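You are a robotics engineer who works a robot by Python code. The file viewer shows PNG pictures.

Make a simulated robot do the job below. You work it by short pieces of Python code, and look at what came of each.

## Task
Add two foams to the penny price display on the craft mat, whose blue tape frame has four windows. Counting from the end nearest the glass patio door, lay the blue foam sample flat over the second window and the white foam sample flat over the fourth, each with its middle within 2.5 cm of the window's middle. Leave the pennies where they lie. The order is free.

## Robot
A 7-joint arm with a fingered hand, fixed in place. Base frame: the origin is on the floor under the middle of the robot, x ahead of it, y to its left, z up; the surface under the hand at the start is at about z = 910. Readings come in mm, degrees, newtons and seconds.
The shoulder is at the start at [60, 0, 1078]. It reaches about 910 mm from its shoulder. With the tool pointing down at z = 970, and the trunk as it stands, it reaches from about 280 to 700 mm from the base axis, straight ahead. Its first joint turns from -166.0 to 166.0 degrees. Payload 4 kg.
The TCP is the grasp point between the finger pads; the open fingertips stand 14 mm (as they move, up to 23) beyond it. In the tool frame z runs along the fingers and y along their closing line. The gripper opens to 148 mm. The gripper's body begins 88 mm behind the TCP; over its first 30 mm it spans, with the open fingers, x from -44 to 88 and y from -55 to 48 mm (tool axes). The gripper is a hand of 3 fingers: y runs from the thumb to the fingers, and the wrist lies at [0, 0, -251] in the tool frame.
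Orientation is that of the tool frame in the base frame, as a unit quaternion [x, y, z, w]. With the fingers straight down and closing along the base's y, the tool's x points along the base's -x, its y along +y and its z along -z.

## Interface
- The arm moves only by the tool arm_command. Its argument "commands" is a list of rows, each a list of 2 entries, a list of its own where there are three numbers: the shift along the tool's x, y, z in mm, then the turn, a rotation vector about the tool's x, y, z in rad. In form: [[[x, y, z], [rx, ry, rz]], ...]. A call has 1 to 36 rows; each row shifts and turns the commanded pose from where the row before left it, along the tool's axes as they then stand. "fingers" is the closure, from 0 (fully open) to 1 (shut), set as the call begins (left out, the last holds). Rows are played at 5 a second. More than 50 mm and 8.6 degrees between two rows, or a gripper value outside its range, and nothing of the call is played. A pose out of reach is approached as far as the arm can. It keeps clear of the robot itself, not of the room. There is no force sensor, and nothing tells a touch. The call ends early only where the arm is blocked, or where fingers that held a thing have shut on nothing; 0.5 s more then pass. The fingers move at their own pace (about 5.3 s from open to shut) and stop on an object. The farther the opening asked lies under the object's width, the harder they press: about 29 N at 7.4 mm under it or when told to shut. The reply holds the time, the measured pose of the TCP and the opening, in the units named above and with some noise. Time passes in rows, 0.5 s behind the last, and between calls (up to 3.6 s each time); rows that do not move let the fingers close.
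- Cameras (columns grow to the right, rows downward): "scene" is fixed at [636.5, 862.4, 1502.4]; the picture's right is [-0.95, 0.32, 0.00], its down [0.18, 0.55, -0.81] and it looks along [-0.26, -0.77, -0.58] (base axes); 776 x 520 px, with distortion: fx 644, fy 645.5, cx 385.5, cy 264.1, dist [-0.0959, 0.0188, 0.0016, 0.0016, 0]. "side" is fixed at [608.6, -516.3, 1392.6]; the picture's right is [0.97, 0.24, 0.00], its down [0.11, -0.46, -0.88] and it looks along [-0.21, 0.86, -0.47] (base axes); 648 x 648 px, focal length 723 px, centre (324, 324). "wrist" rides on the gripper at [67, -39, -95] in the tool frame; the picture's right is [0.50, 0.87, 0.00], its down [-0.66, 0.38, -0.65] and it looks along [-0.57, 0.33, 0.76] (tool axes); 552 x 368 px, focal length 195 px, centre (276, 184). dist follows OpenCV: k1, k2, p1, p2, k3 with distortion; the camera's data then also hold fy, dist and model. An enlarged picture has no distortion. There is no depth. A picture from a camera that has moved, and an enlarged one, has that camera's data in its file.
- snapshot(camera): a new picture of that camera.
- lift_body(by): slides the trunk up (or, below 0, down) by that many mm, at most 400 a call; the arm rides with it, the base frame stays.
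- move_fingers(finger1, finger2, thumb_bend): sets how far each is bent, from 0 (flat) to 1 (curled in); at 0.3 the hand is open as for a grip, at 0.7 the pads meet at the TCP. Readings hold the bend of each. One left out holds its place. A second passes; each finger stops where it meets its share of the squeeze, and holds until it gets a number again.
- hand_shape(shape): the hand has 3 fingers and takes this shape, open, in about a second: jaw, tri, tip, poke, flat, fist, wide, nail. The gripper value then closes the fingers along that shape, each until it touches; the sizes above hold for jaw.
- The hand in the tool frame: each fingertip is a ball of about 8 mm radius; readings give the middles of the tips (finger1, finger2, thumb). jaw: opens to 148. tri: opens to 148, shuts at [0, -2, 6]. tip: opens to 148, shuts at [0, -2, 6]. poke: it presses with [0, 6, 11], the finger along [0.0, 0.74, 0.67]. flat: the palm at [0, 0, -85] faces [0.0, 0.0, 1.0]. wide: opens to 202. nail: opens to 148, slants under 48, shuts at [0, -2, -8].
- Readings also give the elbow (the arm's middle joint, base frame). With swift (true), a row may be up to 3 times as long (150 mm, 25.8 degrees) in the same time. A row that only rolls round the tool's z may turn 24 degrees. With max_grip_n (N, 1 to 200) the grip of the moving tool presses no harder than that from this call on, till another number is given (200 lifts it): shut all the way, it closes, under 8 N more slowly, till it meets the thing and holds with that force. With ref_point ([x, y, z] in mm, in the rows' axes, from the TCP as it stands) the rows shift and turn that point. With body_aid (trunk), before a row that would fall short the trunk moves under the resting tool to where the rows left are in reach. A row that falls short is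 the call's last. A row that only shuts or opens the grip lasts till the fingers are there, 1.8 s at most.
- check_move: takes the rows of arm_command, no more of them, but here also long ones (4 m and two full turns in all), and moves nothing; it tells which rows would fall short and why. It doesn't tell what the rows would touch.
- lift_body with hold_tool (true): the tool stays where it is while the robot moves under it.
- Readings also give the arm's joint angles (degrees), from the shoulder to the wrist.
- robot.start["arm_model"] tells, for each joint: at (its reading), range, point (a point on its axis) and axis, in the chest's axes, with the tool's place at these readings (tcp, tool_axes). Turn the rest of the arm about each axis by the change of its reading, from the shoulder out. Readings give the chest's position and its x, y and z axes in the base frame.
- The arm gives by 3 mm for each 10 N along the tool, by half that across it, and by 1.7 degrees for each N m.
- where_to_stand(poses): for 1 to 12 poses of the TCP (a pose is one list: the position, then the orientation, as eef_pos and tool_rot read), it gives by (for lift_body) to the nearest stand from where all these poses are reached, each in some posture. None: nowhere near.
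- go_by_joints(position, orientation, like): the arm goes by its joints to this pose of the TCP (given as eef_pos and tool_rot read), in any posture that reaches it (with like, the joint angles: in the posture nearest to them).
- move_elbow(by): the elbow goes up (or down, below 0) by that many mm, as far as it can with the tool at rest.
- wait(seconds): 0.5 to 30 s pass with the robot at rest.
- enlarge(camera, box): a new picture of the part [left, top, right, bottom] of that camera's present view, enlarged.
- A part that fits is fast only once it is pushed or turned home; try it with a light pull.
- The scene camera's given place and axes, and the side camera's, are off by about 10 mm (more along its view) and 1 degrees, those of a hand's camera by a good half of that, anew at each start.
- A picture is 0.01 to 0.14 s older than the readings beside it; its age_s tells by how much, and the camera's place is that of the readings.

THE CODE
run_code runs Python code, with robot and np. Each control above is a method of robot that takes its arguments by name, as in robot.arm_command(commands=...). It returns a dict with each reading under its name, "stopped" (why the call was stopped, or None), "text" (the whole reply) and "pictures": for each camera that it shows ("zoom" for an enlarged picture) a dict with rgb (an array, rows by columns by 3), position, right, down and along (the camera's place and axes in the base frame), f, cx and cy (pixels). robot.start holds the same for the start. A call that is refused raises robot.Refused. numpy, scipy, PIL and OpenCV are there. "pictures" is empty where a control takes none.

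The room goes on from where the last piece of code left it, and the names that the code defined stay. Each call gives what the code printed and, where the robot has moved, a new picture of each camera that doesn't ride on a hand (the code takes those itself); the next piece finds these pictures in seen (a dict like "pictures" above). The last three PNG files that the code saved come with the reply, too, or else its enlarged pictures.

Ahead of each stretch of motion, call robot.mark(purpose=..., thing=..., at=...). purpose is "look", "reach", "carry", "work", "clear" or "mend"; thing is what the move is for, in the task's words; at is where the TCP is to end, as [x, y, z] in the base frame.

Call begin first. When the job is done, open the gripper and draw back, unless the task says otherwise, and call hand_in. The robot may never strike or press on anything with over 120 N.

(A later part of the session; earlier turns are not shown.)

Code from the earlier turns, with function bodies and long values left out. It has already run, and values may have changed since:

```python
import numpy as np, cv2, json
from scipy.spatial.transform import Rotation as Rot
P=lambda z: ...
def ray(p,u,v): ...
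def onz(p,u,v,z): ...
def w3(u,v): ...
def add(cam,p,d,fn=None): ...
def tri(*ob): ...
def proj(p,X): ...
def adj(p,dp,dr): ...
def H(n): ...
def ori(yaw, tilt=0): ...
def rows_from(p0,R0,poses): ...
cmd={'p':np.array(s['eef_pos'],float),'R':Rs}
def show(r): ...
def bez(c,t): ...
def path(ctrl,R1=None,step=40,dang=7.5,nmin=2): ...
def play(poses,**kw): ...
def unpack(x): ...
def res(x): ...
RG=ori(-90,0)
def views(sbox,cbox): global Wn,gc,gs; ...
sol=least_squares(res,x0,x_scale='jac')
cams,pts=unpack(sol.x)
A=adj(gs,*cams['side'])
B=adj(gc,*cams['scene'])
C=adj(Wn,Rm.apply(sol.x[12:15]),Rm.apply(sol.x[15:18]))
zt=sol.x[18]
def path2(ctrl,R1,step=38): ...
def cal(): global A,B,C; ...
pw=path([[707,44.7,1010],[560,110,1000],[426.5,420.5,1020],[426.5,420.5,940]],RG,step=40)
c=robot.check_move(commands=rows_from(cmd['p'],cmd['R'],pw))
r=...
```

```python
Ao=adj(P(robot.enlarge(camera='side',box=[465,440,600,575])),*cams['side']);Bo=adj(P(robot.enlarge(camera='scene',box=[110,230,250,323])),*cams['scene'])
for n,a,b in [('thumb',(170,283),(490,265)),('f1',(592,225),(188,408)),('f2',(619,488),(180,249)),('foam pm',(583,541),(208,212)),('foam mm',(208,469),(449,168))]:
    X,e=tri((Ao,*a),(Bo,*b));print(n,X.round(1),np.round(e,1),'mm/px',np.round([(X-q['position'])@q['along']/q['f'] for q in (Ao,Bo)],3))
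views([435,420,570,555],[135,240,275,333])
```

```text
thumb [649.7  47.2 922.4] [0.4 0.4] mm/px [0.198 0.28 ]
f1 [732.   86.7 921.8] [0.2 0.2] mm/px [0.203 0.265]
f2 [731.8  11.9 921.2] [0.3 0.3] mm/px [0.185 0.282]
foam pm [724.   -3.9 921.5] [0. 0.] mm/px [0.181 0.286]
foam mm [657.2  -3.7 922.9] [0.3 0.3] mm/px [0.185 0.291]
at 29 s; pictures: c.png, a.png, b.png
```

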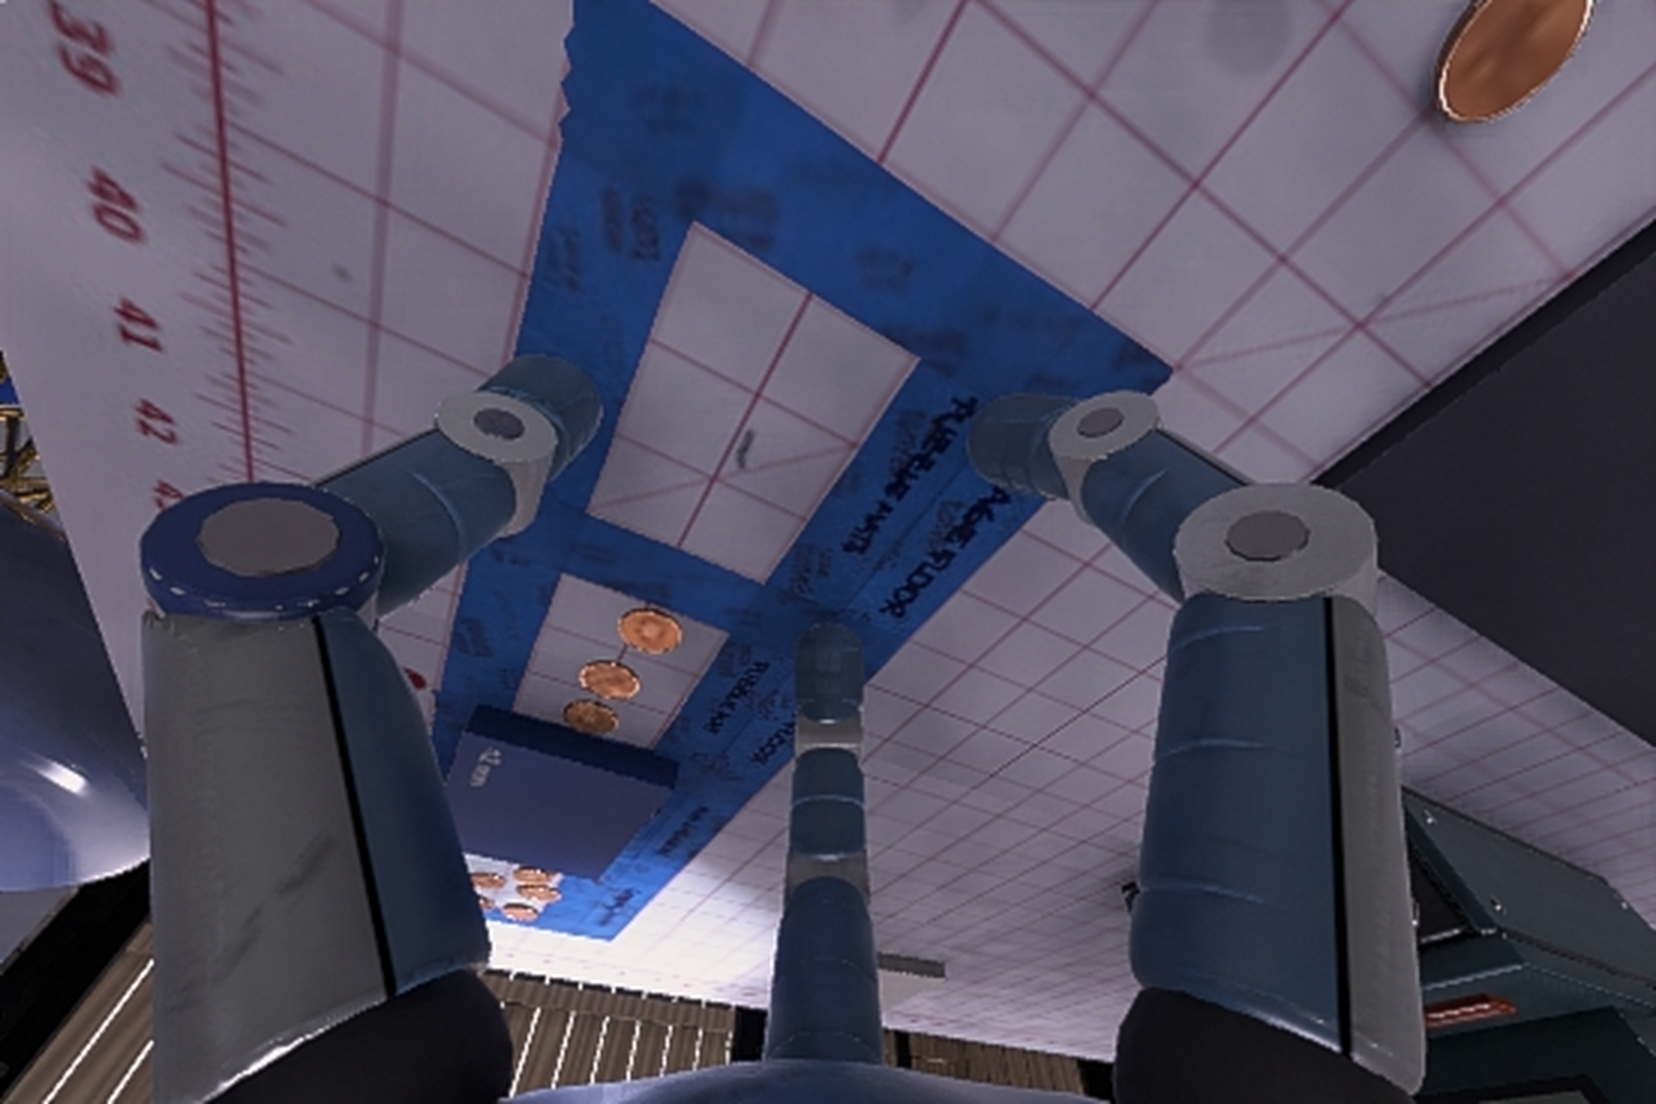

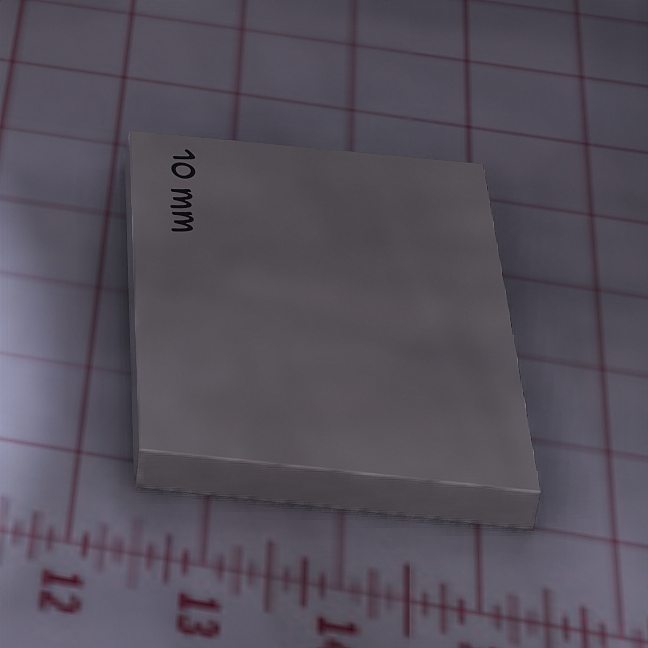

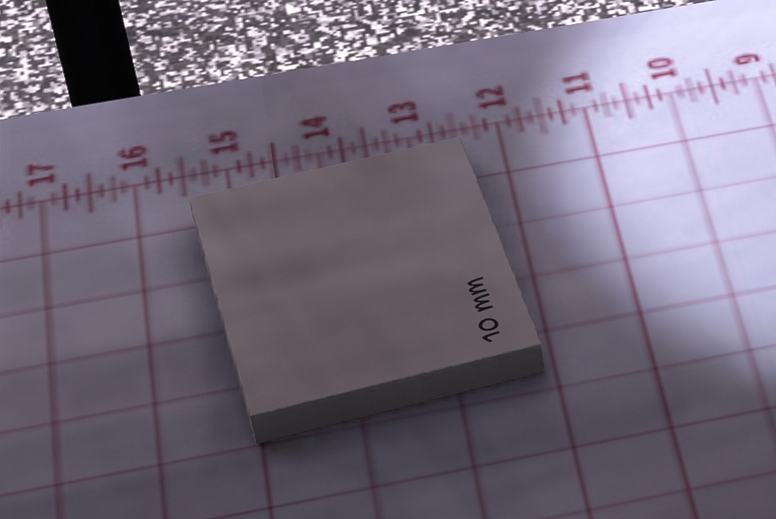

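```python
cal()
K={n:tri((A,*a),(B,*b))[0] for n,a,b in [('mp',(129,131),(541,344)),('pp',(483,164),(251,415)),('pm',(540,491),(189,198)),('mm',(140,449),(461,138))]}
cen=np.mean(list(K.values()),0);ey=K['mp']-K['mm']+K['pp']-K['pm'];yaw=np.degrees(np.arctan2(-ey[0],ey[1]))
print({k:v.round(1) for k,v in K.items()},cen,yaw)
RW=ori(-90+yaw,-0.5)
g=cen[:2]+24.7*np.array([np.cos(np.radians(yaw)),np.sin(np.radians(yaw))])+[0,-1.0]
print(g)
robot.mark(purpose='mend',thing='white foam sample',at=[float(g[0]),float(g[1]),923])
r=robot.move_fingers(finger1=0.48,finger2=0.48,thumb_bend=0.33);show(r)
pw=path([[426.5,420.5,1005],[540,150,990],[g[0],g[1],1010],[g[0],g[1],946]],RW,step=46)
r=play(pw)
views([435,420,570,555],[135,240,275,333])
```

```text
{'mp': array([607.9, 120.6, 921.1]), 'pp': array([683. , 127.5, 921.3]), 'pm': array([692.3,  26.5, 921.6]), 'mm': array([617.1,  19.7, 921.3])} [650.10172064  73.59386601 921.3423269 ] 5.246294613040363
[674.69824847  74.85236531]
{'stopped': None, 'time_s': 30.3, 'eef_pos': [426.0, 422.5, 938.8], 'tool_rot': [0.707, 0.707, 0.001, 0.0], 'width': 88.1, 'bend': [0.48, 0.48, 0.43], 'fingertips': [[41.9, 23.9, 5.8], [-42.0, 24.5, 5.9], [0.1, -70.0, 8.0]], 'joint angles': [-50.3, 42.1, -2.0, 74.9, 1.7, 63.0, 47.9], 'chest position': [0.2, 1.1, 1077.6]}
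 tips [[449.9, 464.4, 933.1], [450.5, 380.5, 932.9], [356.0, 422.6, 930.7]] err [-0.5  2.  -1.2] [ 0.08 -0.08 -0.  ]
{'stopped': None, 'time_s': 34.0, 'eef_pos': [675.1, 75.4, 943.4], 'tool_rot': [0.675, 0.738, -0.003, -0.006], 'width': 99.7, 'bend': [0.48, 0.48, 0.34], 'fingertips': [[41.9, 23.9, 5.8], [-42.0, 24.5, 5.9], [0.2, -81.8, 5.0]], 'joint angles': [-8.5, 56.3, -4.2, 47.4, 3.8, 77.1, 0.2], 'chest position': [0.3, 1.1, 1077.6]}
 tips [[695.1, 119.3, 937.5], [703.2, 35.8, 937.0], [593.5, 68.3, 939.4]] err [ 0.4  0.5 -2.6] [ 0.25  0.24 -0.14]
at 34 s; pictures: scene, side, c.png, a.png, b.png
```

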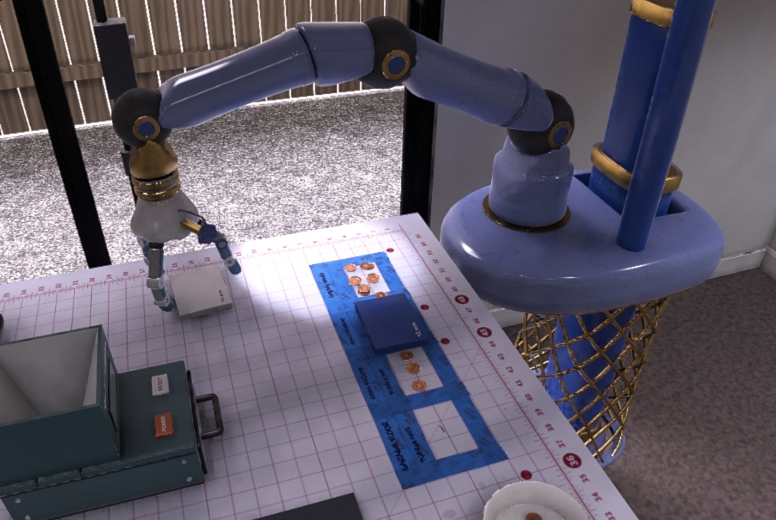

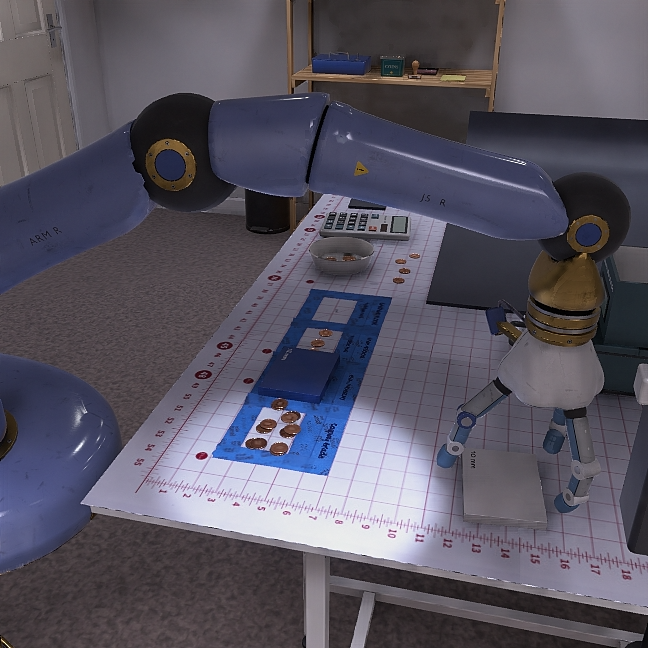

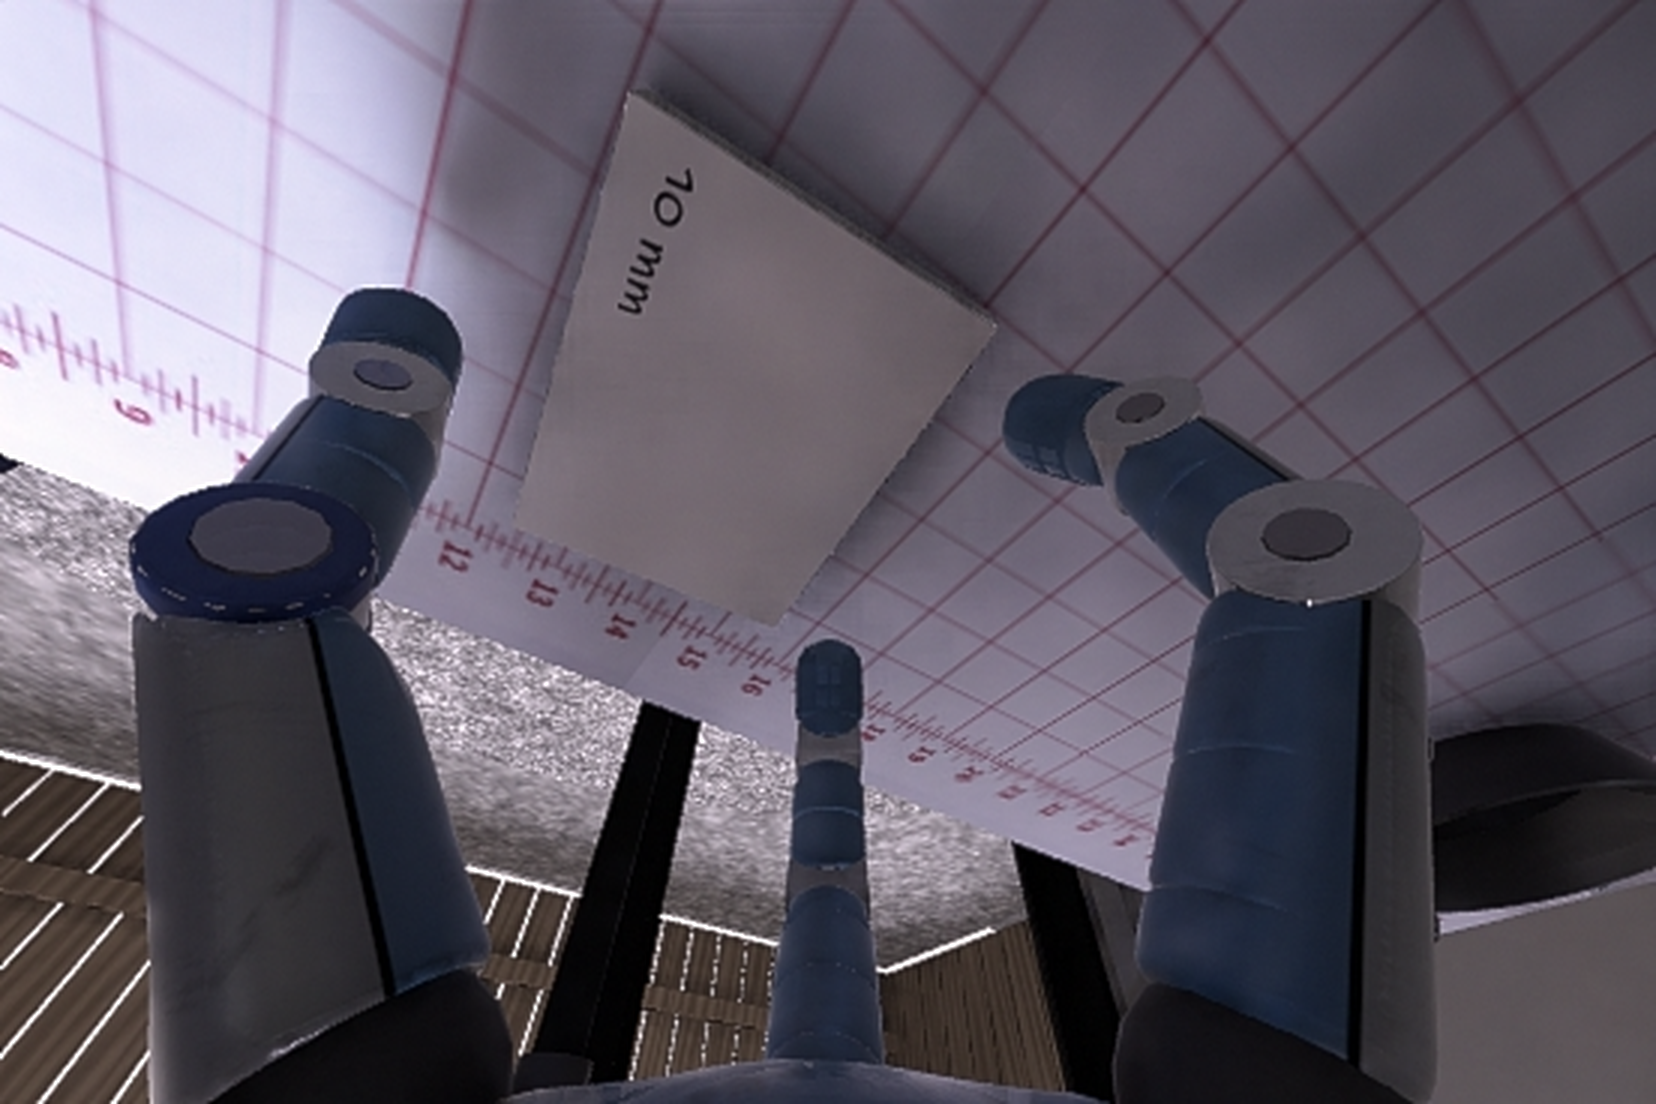

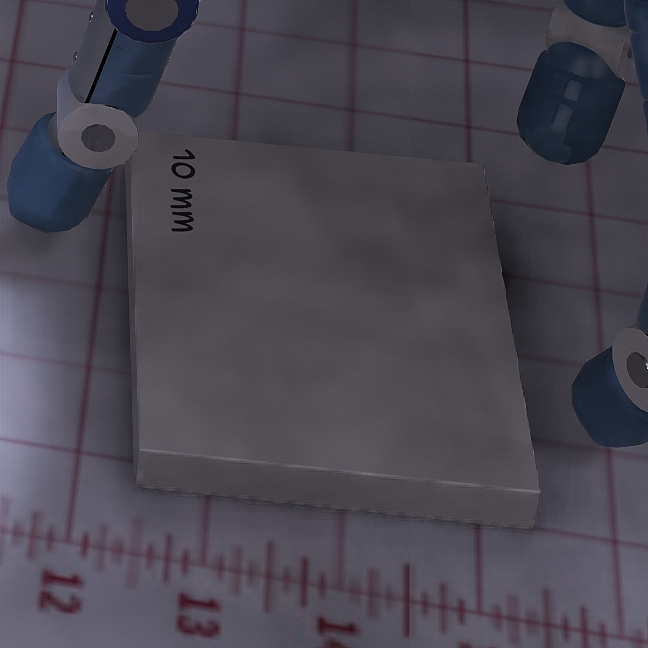

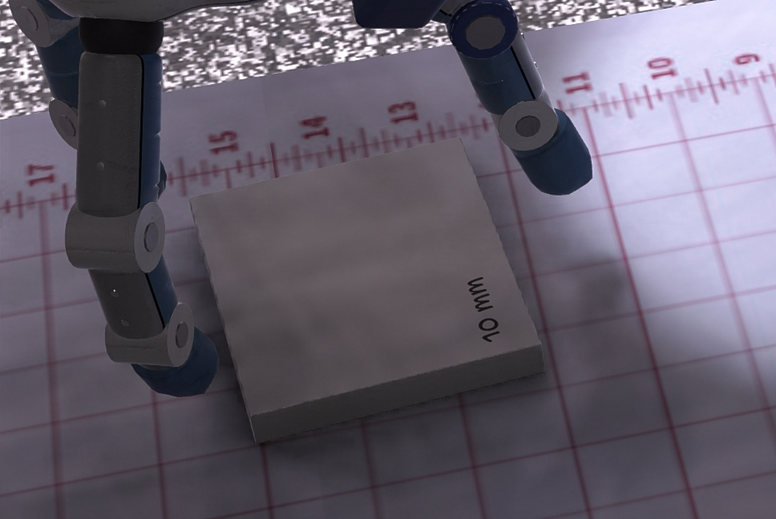

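```python
r=play(path([[g[0],g[1],935],[g[0],g[1],924.5]],RW,step=9))
views([435,420,570,555],[135,240,275,333])
```

```text
{'stopped': None, 'time_s': 35.2, 'eef_pos': [673.9, 77.3, 924.9], 'tool_rot': [0.675, 0.738, -0.002, -0.003], 'width': 99.6, 'bend': [0.48, 0.48, 0.34], 'fingertips': [[41.9, 23.9, 5.8], [-42.0, 24.5, 5.9], [0.2, -81.8, 5.0]], 'joint angles': [-8.8, 56.5, -4.2, 50.2, 3.7, 73.7, 0.3], 'chest position': [-0.3, 0.9, 1077.7]}
 tips [[693.9, 121.2, 919.0], [702.0, 37.7, 918.8], [592.4, 70.2, 920.5]] err [-0.8  2.4  0.4] [ 0.11 -0.09 -0.14]
at 35 s; pictures: scene, side, c.png, a.png, b.png
```

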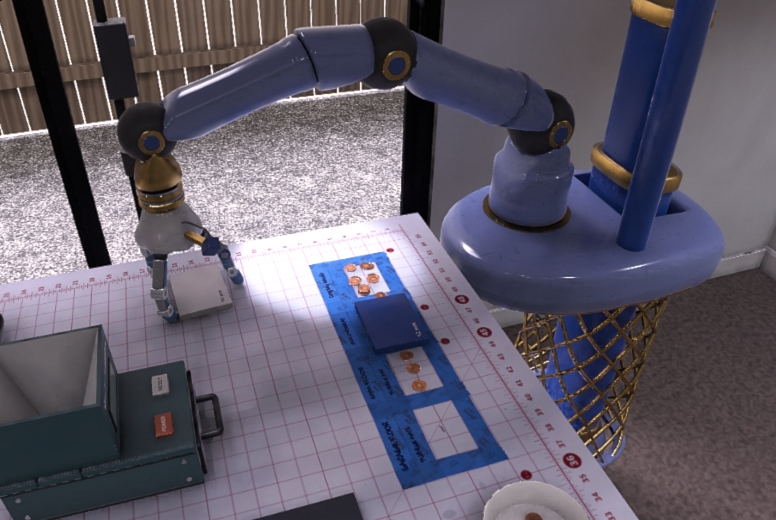

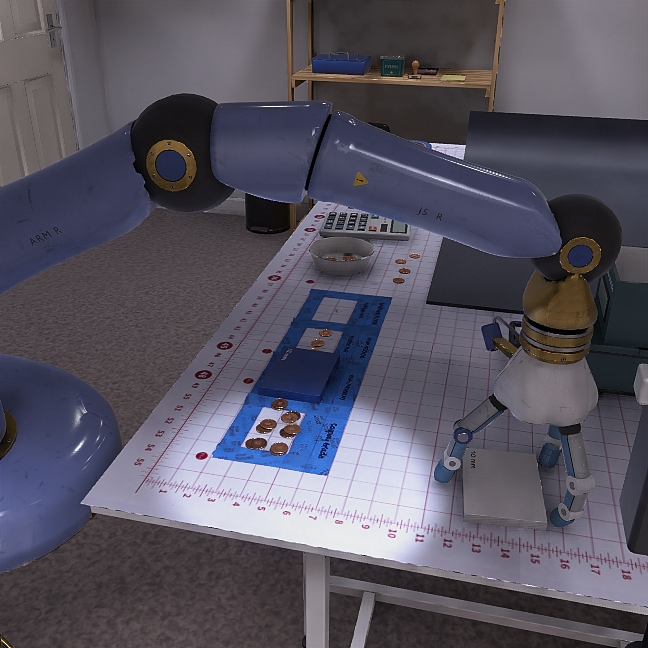

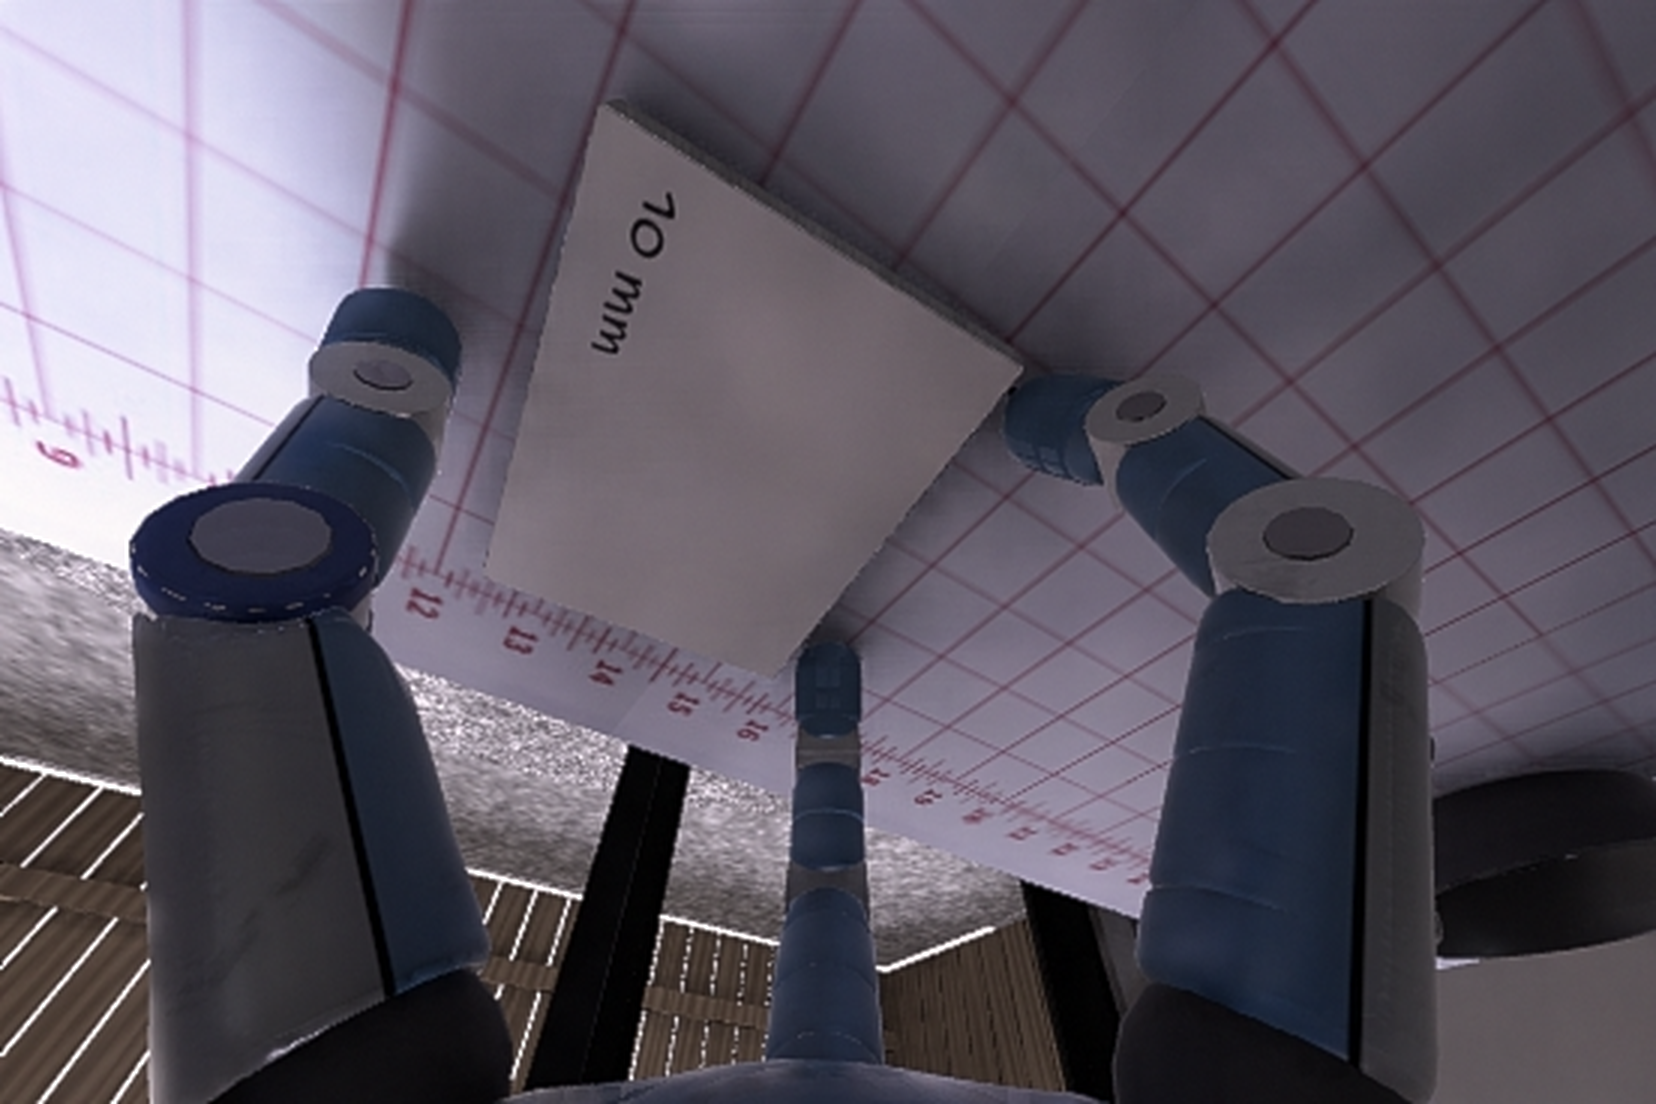

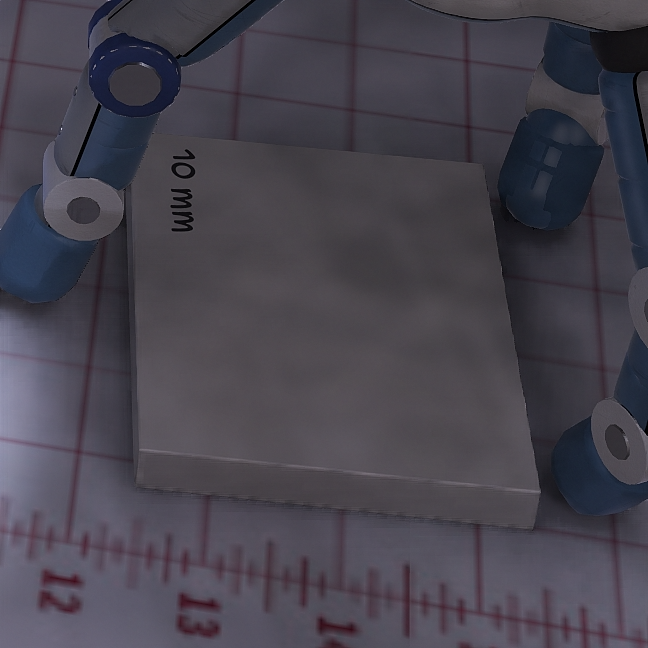

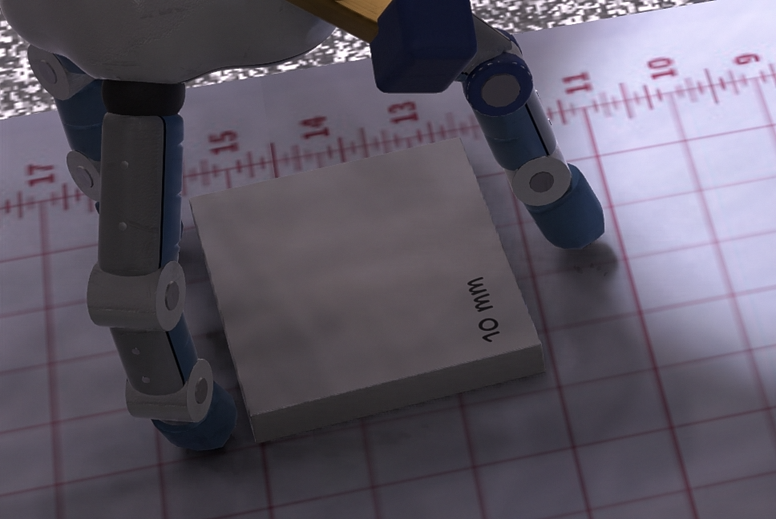

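```python
r=play([([g[0],g[1],926.6],RW)])
r=robot.move_fingers(thumb_bend=0.485);show(r)
r=robot.wait(seconds=0.6);show(r)
r=robot.move_fingers(finger1=0.56,finger2=0.56,thumb_bend=0.485);show(r)
views([435,420,570,555],[135,240,275,333])
```

```text
{'stopped': None, 'time_s': 36.0, 'eef_pos': [674.1, 77.1, 924.7], 'tool_rot': [0.674, 0.738, -0.001, -0.002], 'width': 99.7, 'bend': [0.48, 0.48, 0.34], 'fingertips': [[43.3, 25.7, 5.9], [-42.7, 23.6, 5.8], [0.0, -81.3, 4.9]], 'joint angles': [-8.8, 56.4, -4.2, 50.4, 3.7, 73.6, 0.2], 'chest position': [0.2, 1.0, 1077.5]}
 tips [[695.8, 122.6, 918.8], [701.4, 36.7, 918.7], [593.1, 69.8, 920.1]] err [-0.6  2.2 -1.9] [ 0.12 -0.25 -0.06]
{'stopped': None, 'time_s': 37.3, 'eef_pos': [673.8, 77.3, 924.8], 'tool_rot': [0.674, 0.739, -0.002, -0.004], 'width': 79.9, 'bend': [0.48, 0.47, 0.47], 'fingertips': [[41.6, 25.6, 5.7], [-42.9, 26.1, 5.0], [0.7, -59.3, 7.7]], 'joint angles': [-8.7, 56.5, -4.1, 50.2, 3.8, 73.8, 0.1], 'chest position': [0.1, 1.0, 1077.6]}
 tips [[695.4, 121.1, 919.0], [703.7, 37.0, 919.4], [614.6, 72.6, 917.6]] err [-0.9  2.4 -1.8] [ 0.19 -0.    0.02]
{'stopped': None, 'time_s': 37.9, 'eef_pos': [674.3, 75.3, 926.3], 'tool_rot': [0.674, 0.738, -0.002, -0.001], 'width': 73.5, 'bend': [0.48, 0.48, 0.49], 'fingertips': [[42.5, 24.0, 5.6], [-42.0, 24.1, 6.7], [-0.1, -53.8, 8.1]], 'joint angles': [-8.9, 56.3, -4.3, 50.4, 3.6, 73.6, 0.2], 'chest position': [0.0, 1.0, 1077.6]}
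 tips [[694.3, 119.8, 920.5], [702.1, 35.6, 919.5], [620.7, 70.3, 918.4]] err [-0.4  0.4 -0.3] [-0.05 -0.26 -0.06]
{'stopped': None, 'time_s': 39.1, 'eef_pos': [674.4, 76.4, 925.4], 'tool_rot': [0.674, 0.738, 0.0, -0.003], 'width': 68.4, 'bend': [0.5, 0.47, 0.47], 'fingertips': [[36.7, 24.4, 6.2], [-42.9, 25.9, 5.0], [0.4, -50.7, 6.1]], 'joint angles': [-8.6, 56.4, -4.1, 50.4, 3.9, 73.6, 0.1], 'chest position': [0.0, 0.9, 1077.6]}
 tips [[695.4, 115.2, 919.3], [704.1, 36.0, 920.1], [623.8, 72.2, 919.5]] err [-0.3  1.5 -1.2] [ 0.28 -0.24 -0.06]
at 39 s; pictures: scene, side, c.png, a.png, b.png
```

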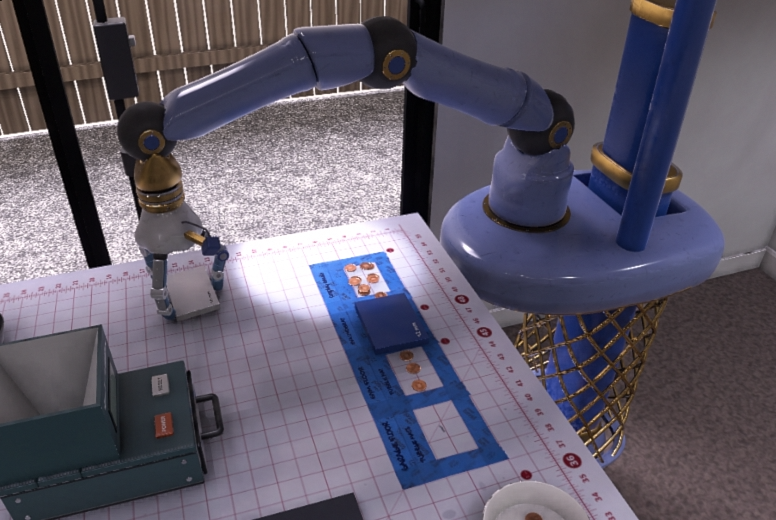

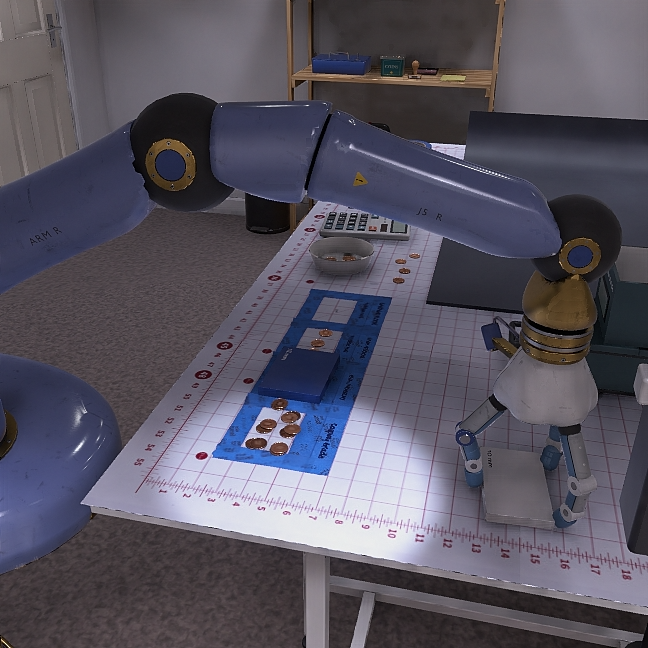

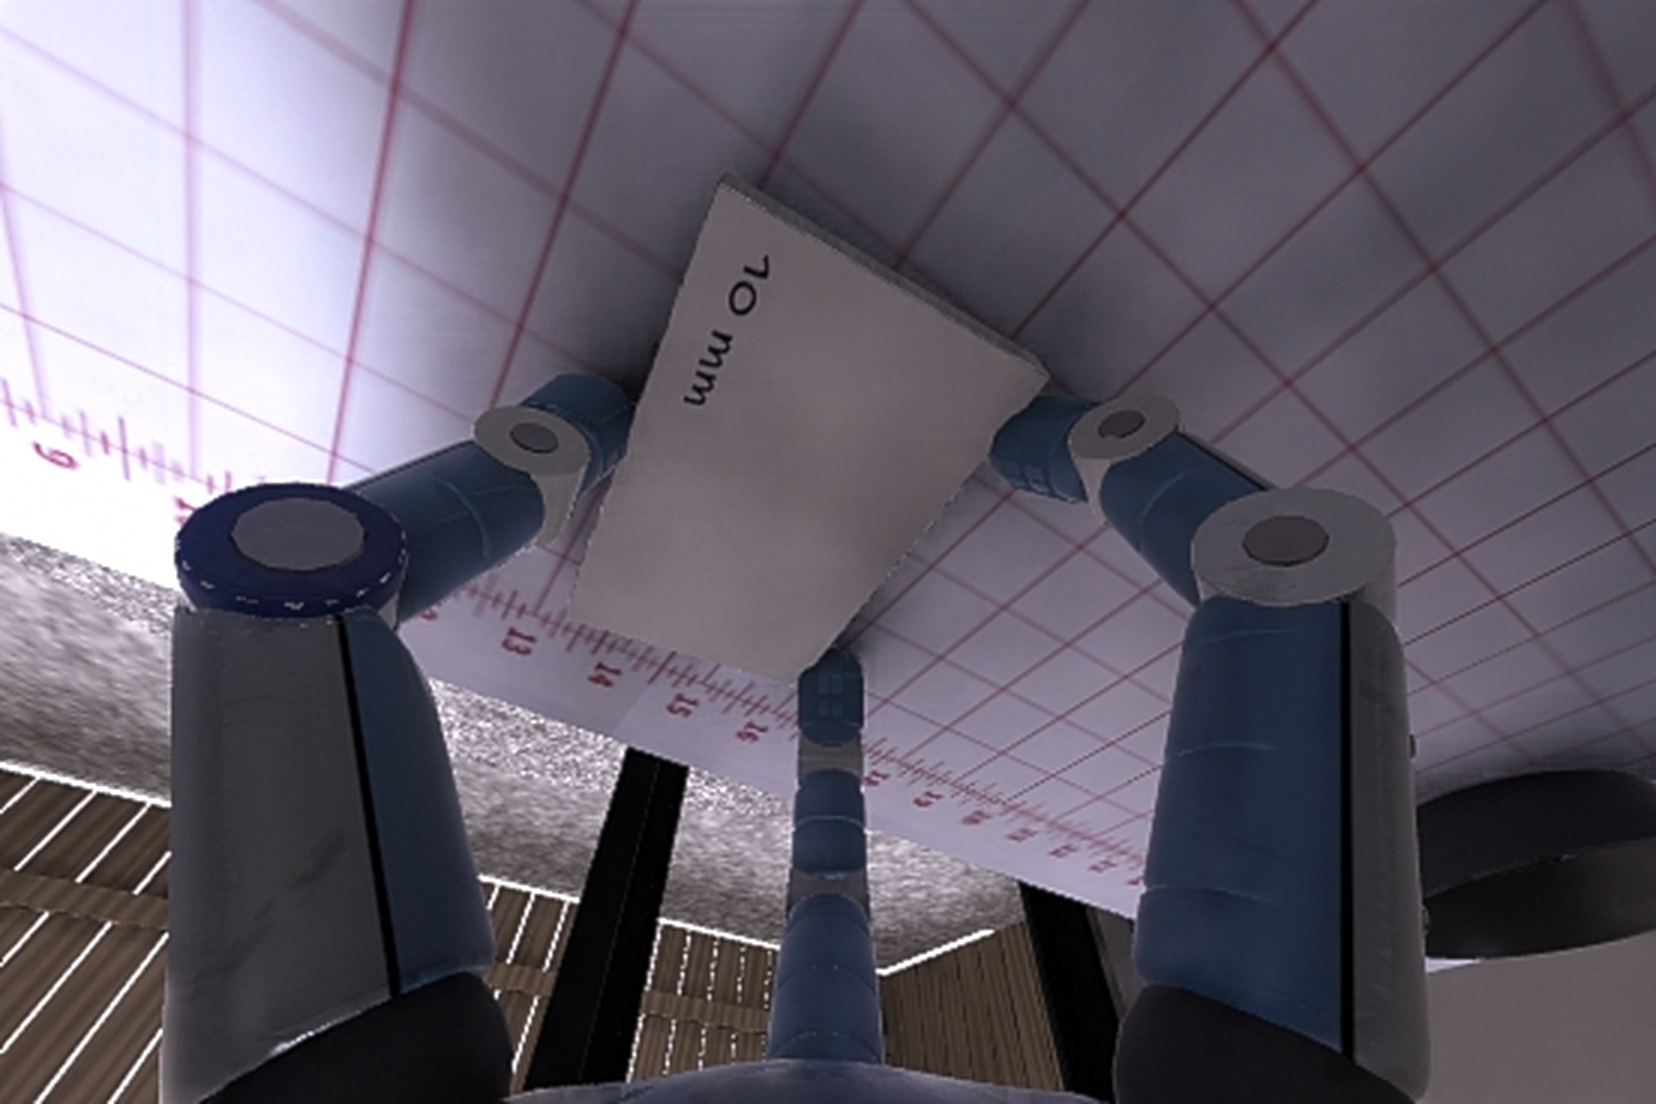

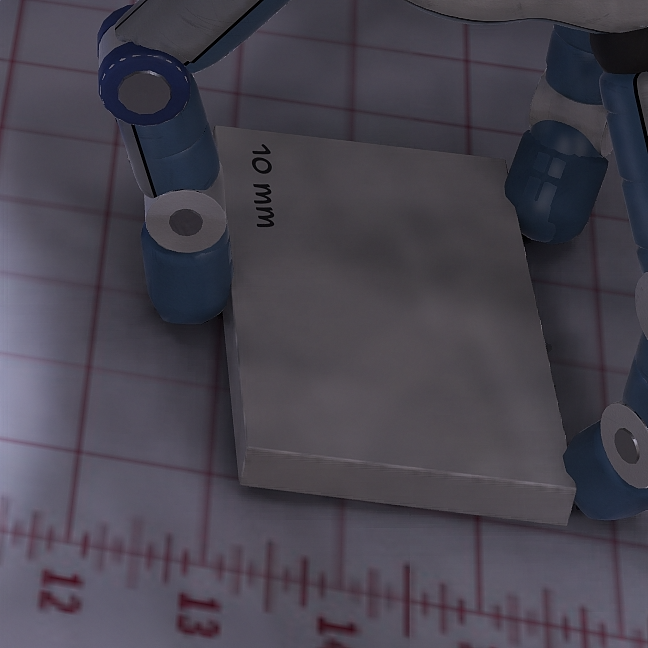

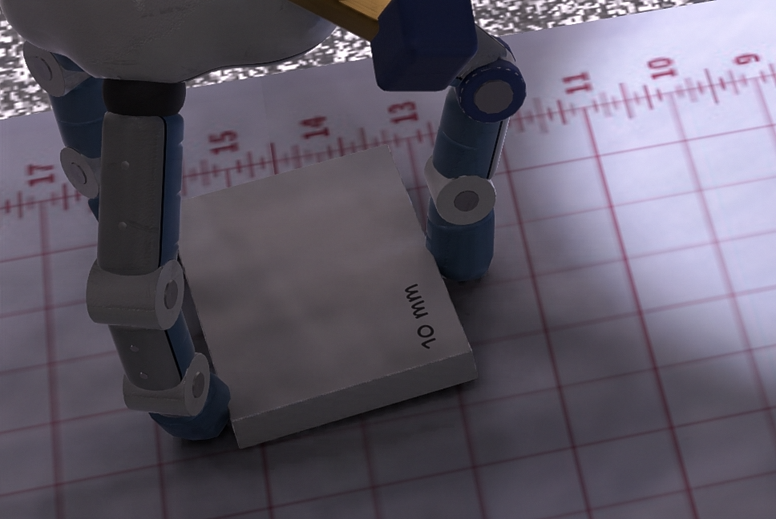

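```python
robot.mark(purpose='carry',thing='white foam sample',at=[425,421,926])
Wprev=Wn
r=play(path([[g[0],g[1],939]],RW,step=4.5))
views([435,420,570,555],[135,240,275,333])
```

```text
{'stopped': None, 'time_s': 40.6, 'eef_pos': [675.3, 74.7, 938.1], 'tool_rot': [0.674, 0.738, -0.002, -0.003], 'width': 66.9, 'bend': [0.51, 0.47, 0.47], 'fingertips': [[36.0, 24.1, 7.2], [-43.5, 25.7, 2.7], [-0.2, -50.2, 6.6]], 'joint angles': [-8.6, 55.8, -4.1, 49.2, 3.7, 75.5, 0.2], 'chest position': [0.3, 1.0, 1077.6]}
 tips [[696.0, 112.7, 930.8], [704.8, 33.7, 935.1], [625.3, 70.0, 931.9]] err [ 0.6 -0.2 -0.9] [ 0.11 -0.09 -0.06]
at 41 s; pictures: scene, side, c.png, a.png, b.png
```

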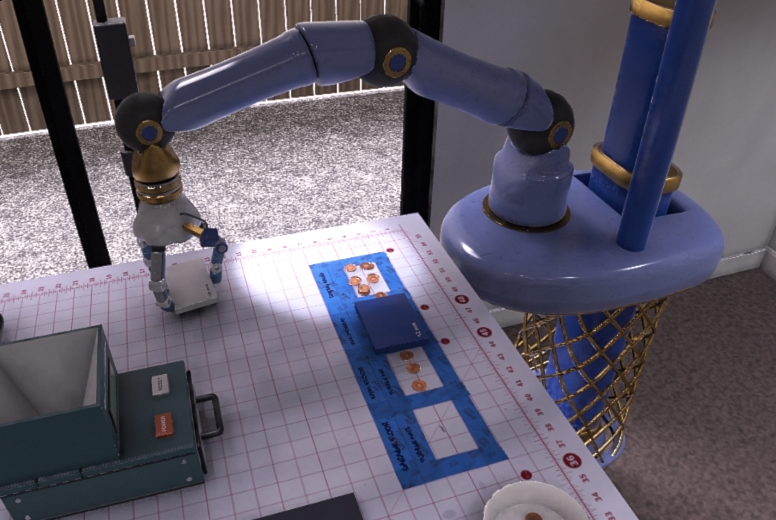

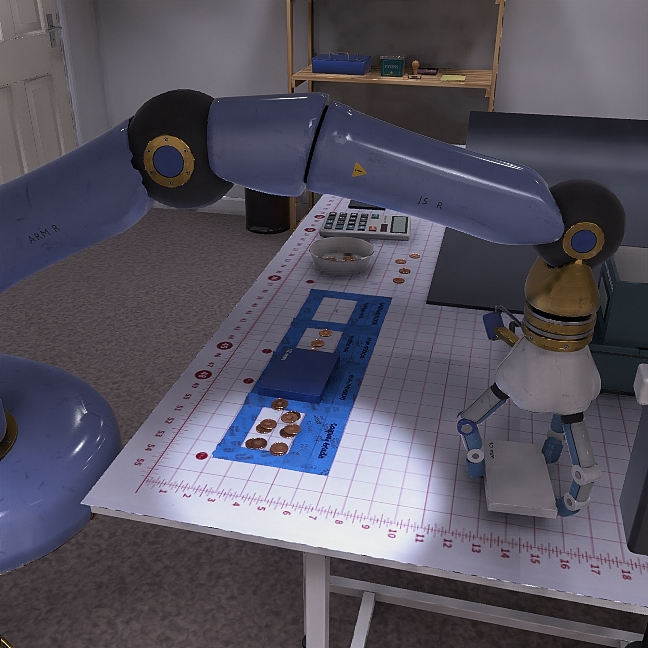

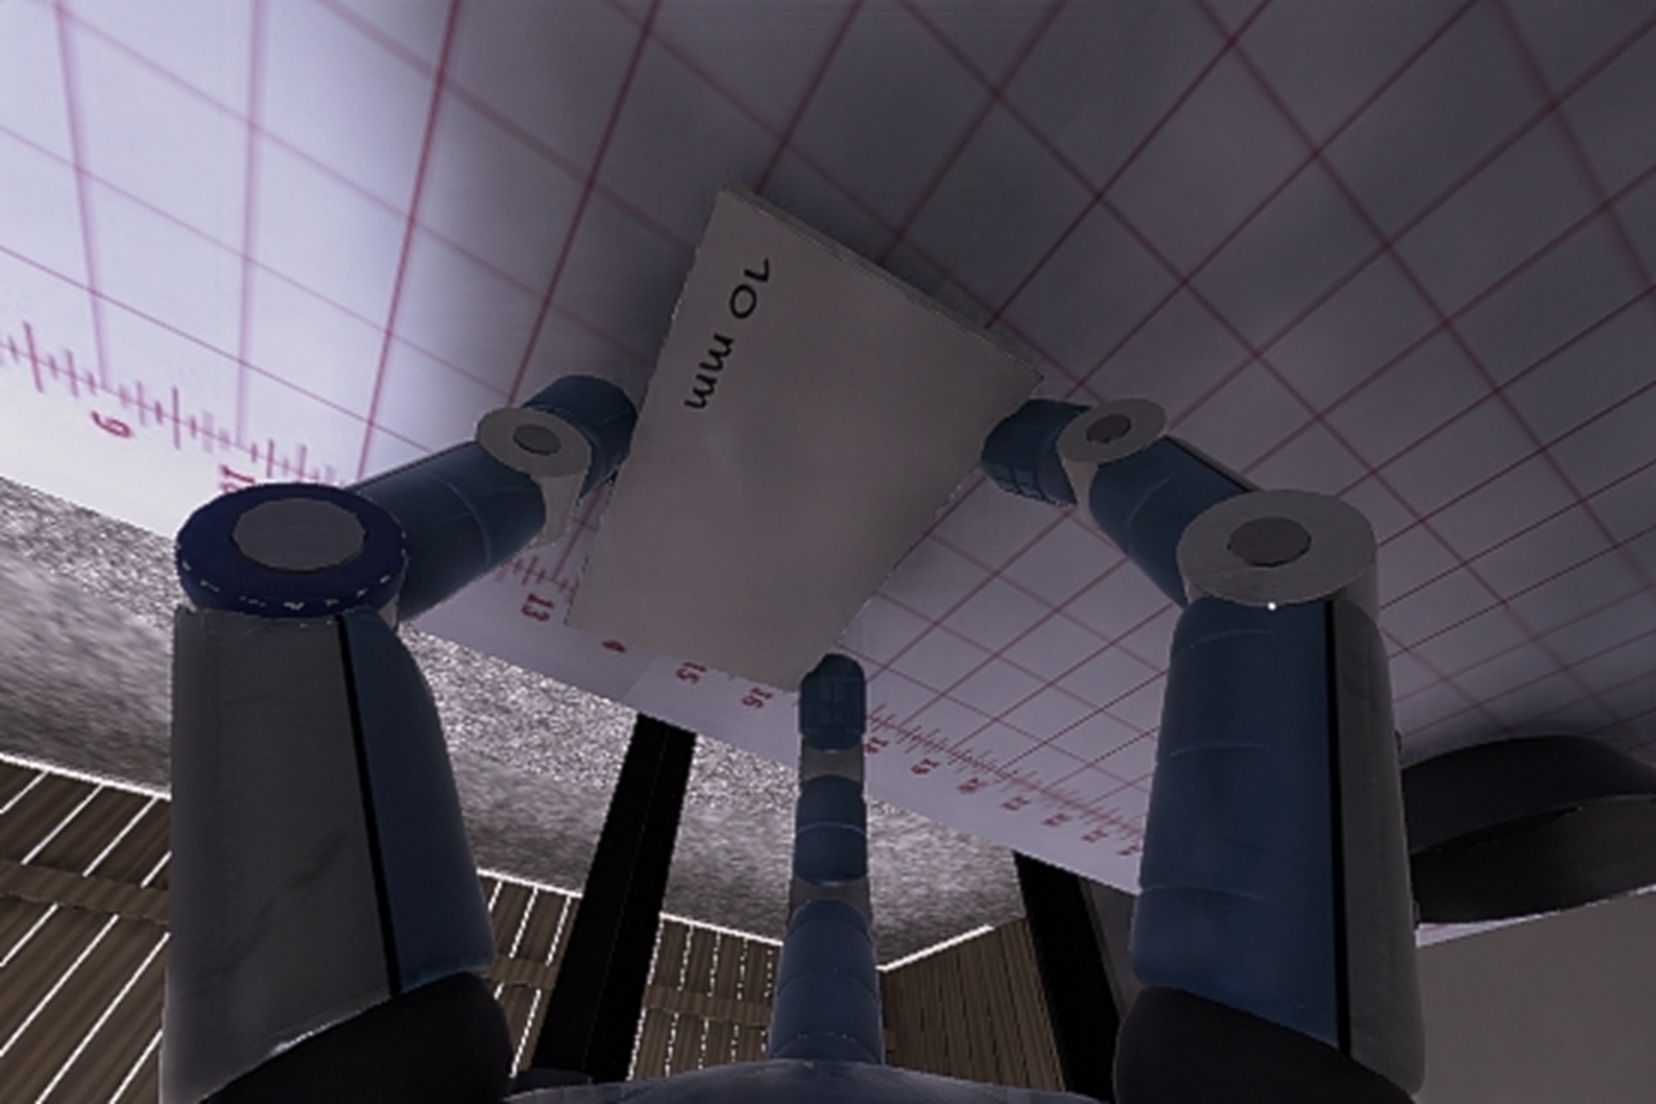

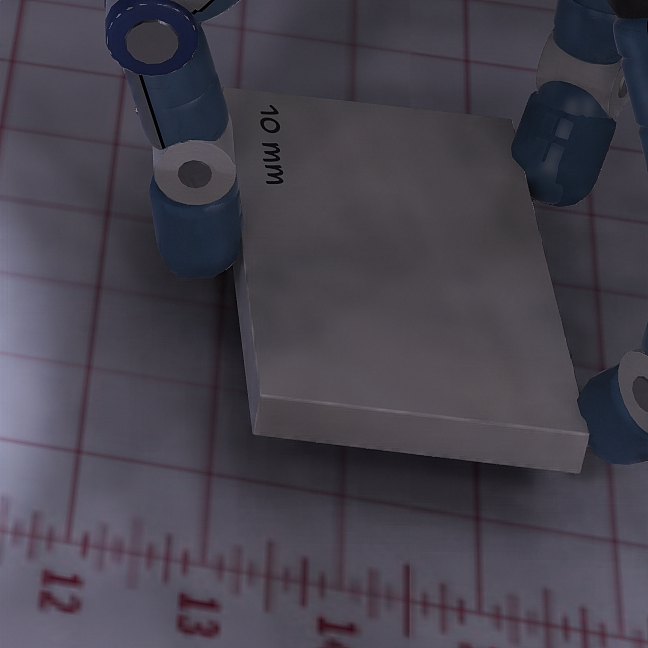

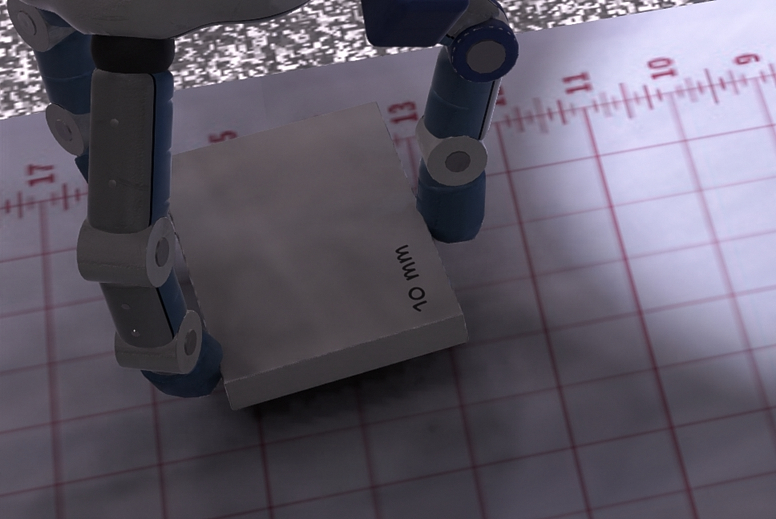

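```python
cal()
K={'mp':tri((B,463,313),(C,*w3(720,189)))[0],'pp':tri((A,513,122),(B,223,380))[0],'pm':tri((A,588,433),(C,*w3(797,692)))[0],'mm':tri((A,260,394),(B,378,102))[0]}
ey=K['mp']-K['mm']+K['pp']-K['pm'];yaw2=np.degrees(np.arctan2(-ey[0],ey[1]))
print({k:v.round(1) for k,v in K.items()},yaw2)
ex=np.array([np.cos(np.radians(yaw2)),np.sin(np.radians(yaw2)),0])
rel=(K['pp']+K['pm'])/2-38*ex-np.array(r['eef_pos'])
rel=Rot.from_euler('z',-yaw2,degrees=True).apply(rel)
tg=np.array([402.7,419.8])-rel[:2]+[1.0,-1.5]
print(rel,tg)
assert 5<yaw2<13 and abs(tg[0]-423)<8 and abs(tg[1]-420)<8
RP=ori(-90+yaw-yaw2,-0.5)
pw=path([[570,170,945],[540,390,945],[tg[0],tg[1],939]],RP,step=42)
r=play(pw)
views([270,245,390,365],[360,360,530,473])
```

```text
{'mp': array([626.4, 119.1, 934.9]), 'pp': array([687.6, 127. , 933.8]), 'pm': array([698.9,  27.2, 937. ]), 'mm': array([637.9,  20.6, 938.9])} 6.552033289111878
[-19.88565595   0.35141306  -2.68060124] [423.58565595 417.94858694]
{'stopped': None, 'time_s': 44.3, 'eef_pos': [423.9, 418.0, 938.7], 'tool_rot': [0.715, 0.7, 0.0, -0.004], 'width': 64.1, 'bend': [0.52, 0.47, 0.48], 'fingertips': [[33.9, 24.8, 6.7], [-42.6, 27.6, 3.1], [0.0, -45.7, 4.4]], 'joint angles': [-51.8, 41.6, -4.8, 75.9, 4.2, 62.7, 47.5], 'chest position': [0.2, 1.2, 1078.1]}
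 tips [[449.4, 451.4, 932.0], [450.6, 374.8, 935.2], [378.2, 419.0, 934.6]] err [ 0.3  0.1 -0.3] [ 0.32 -0.18  0.09]
at 44 s; pictures: scene, side, c.png, a.png, b.png
```

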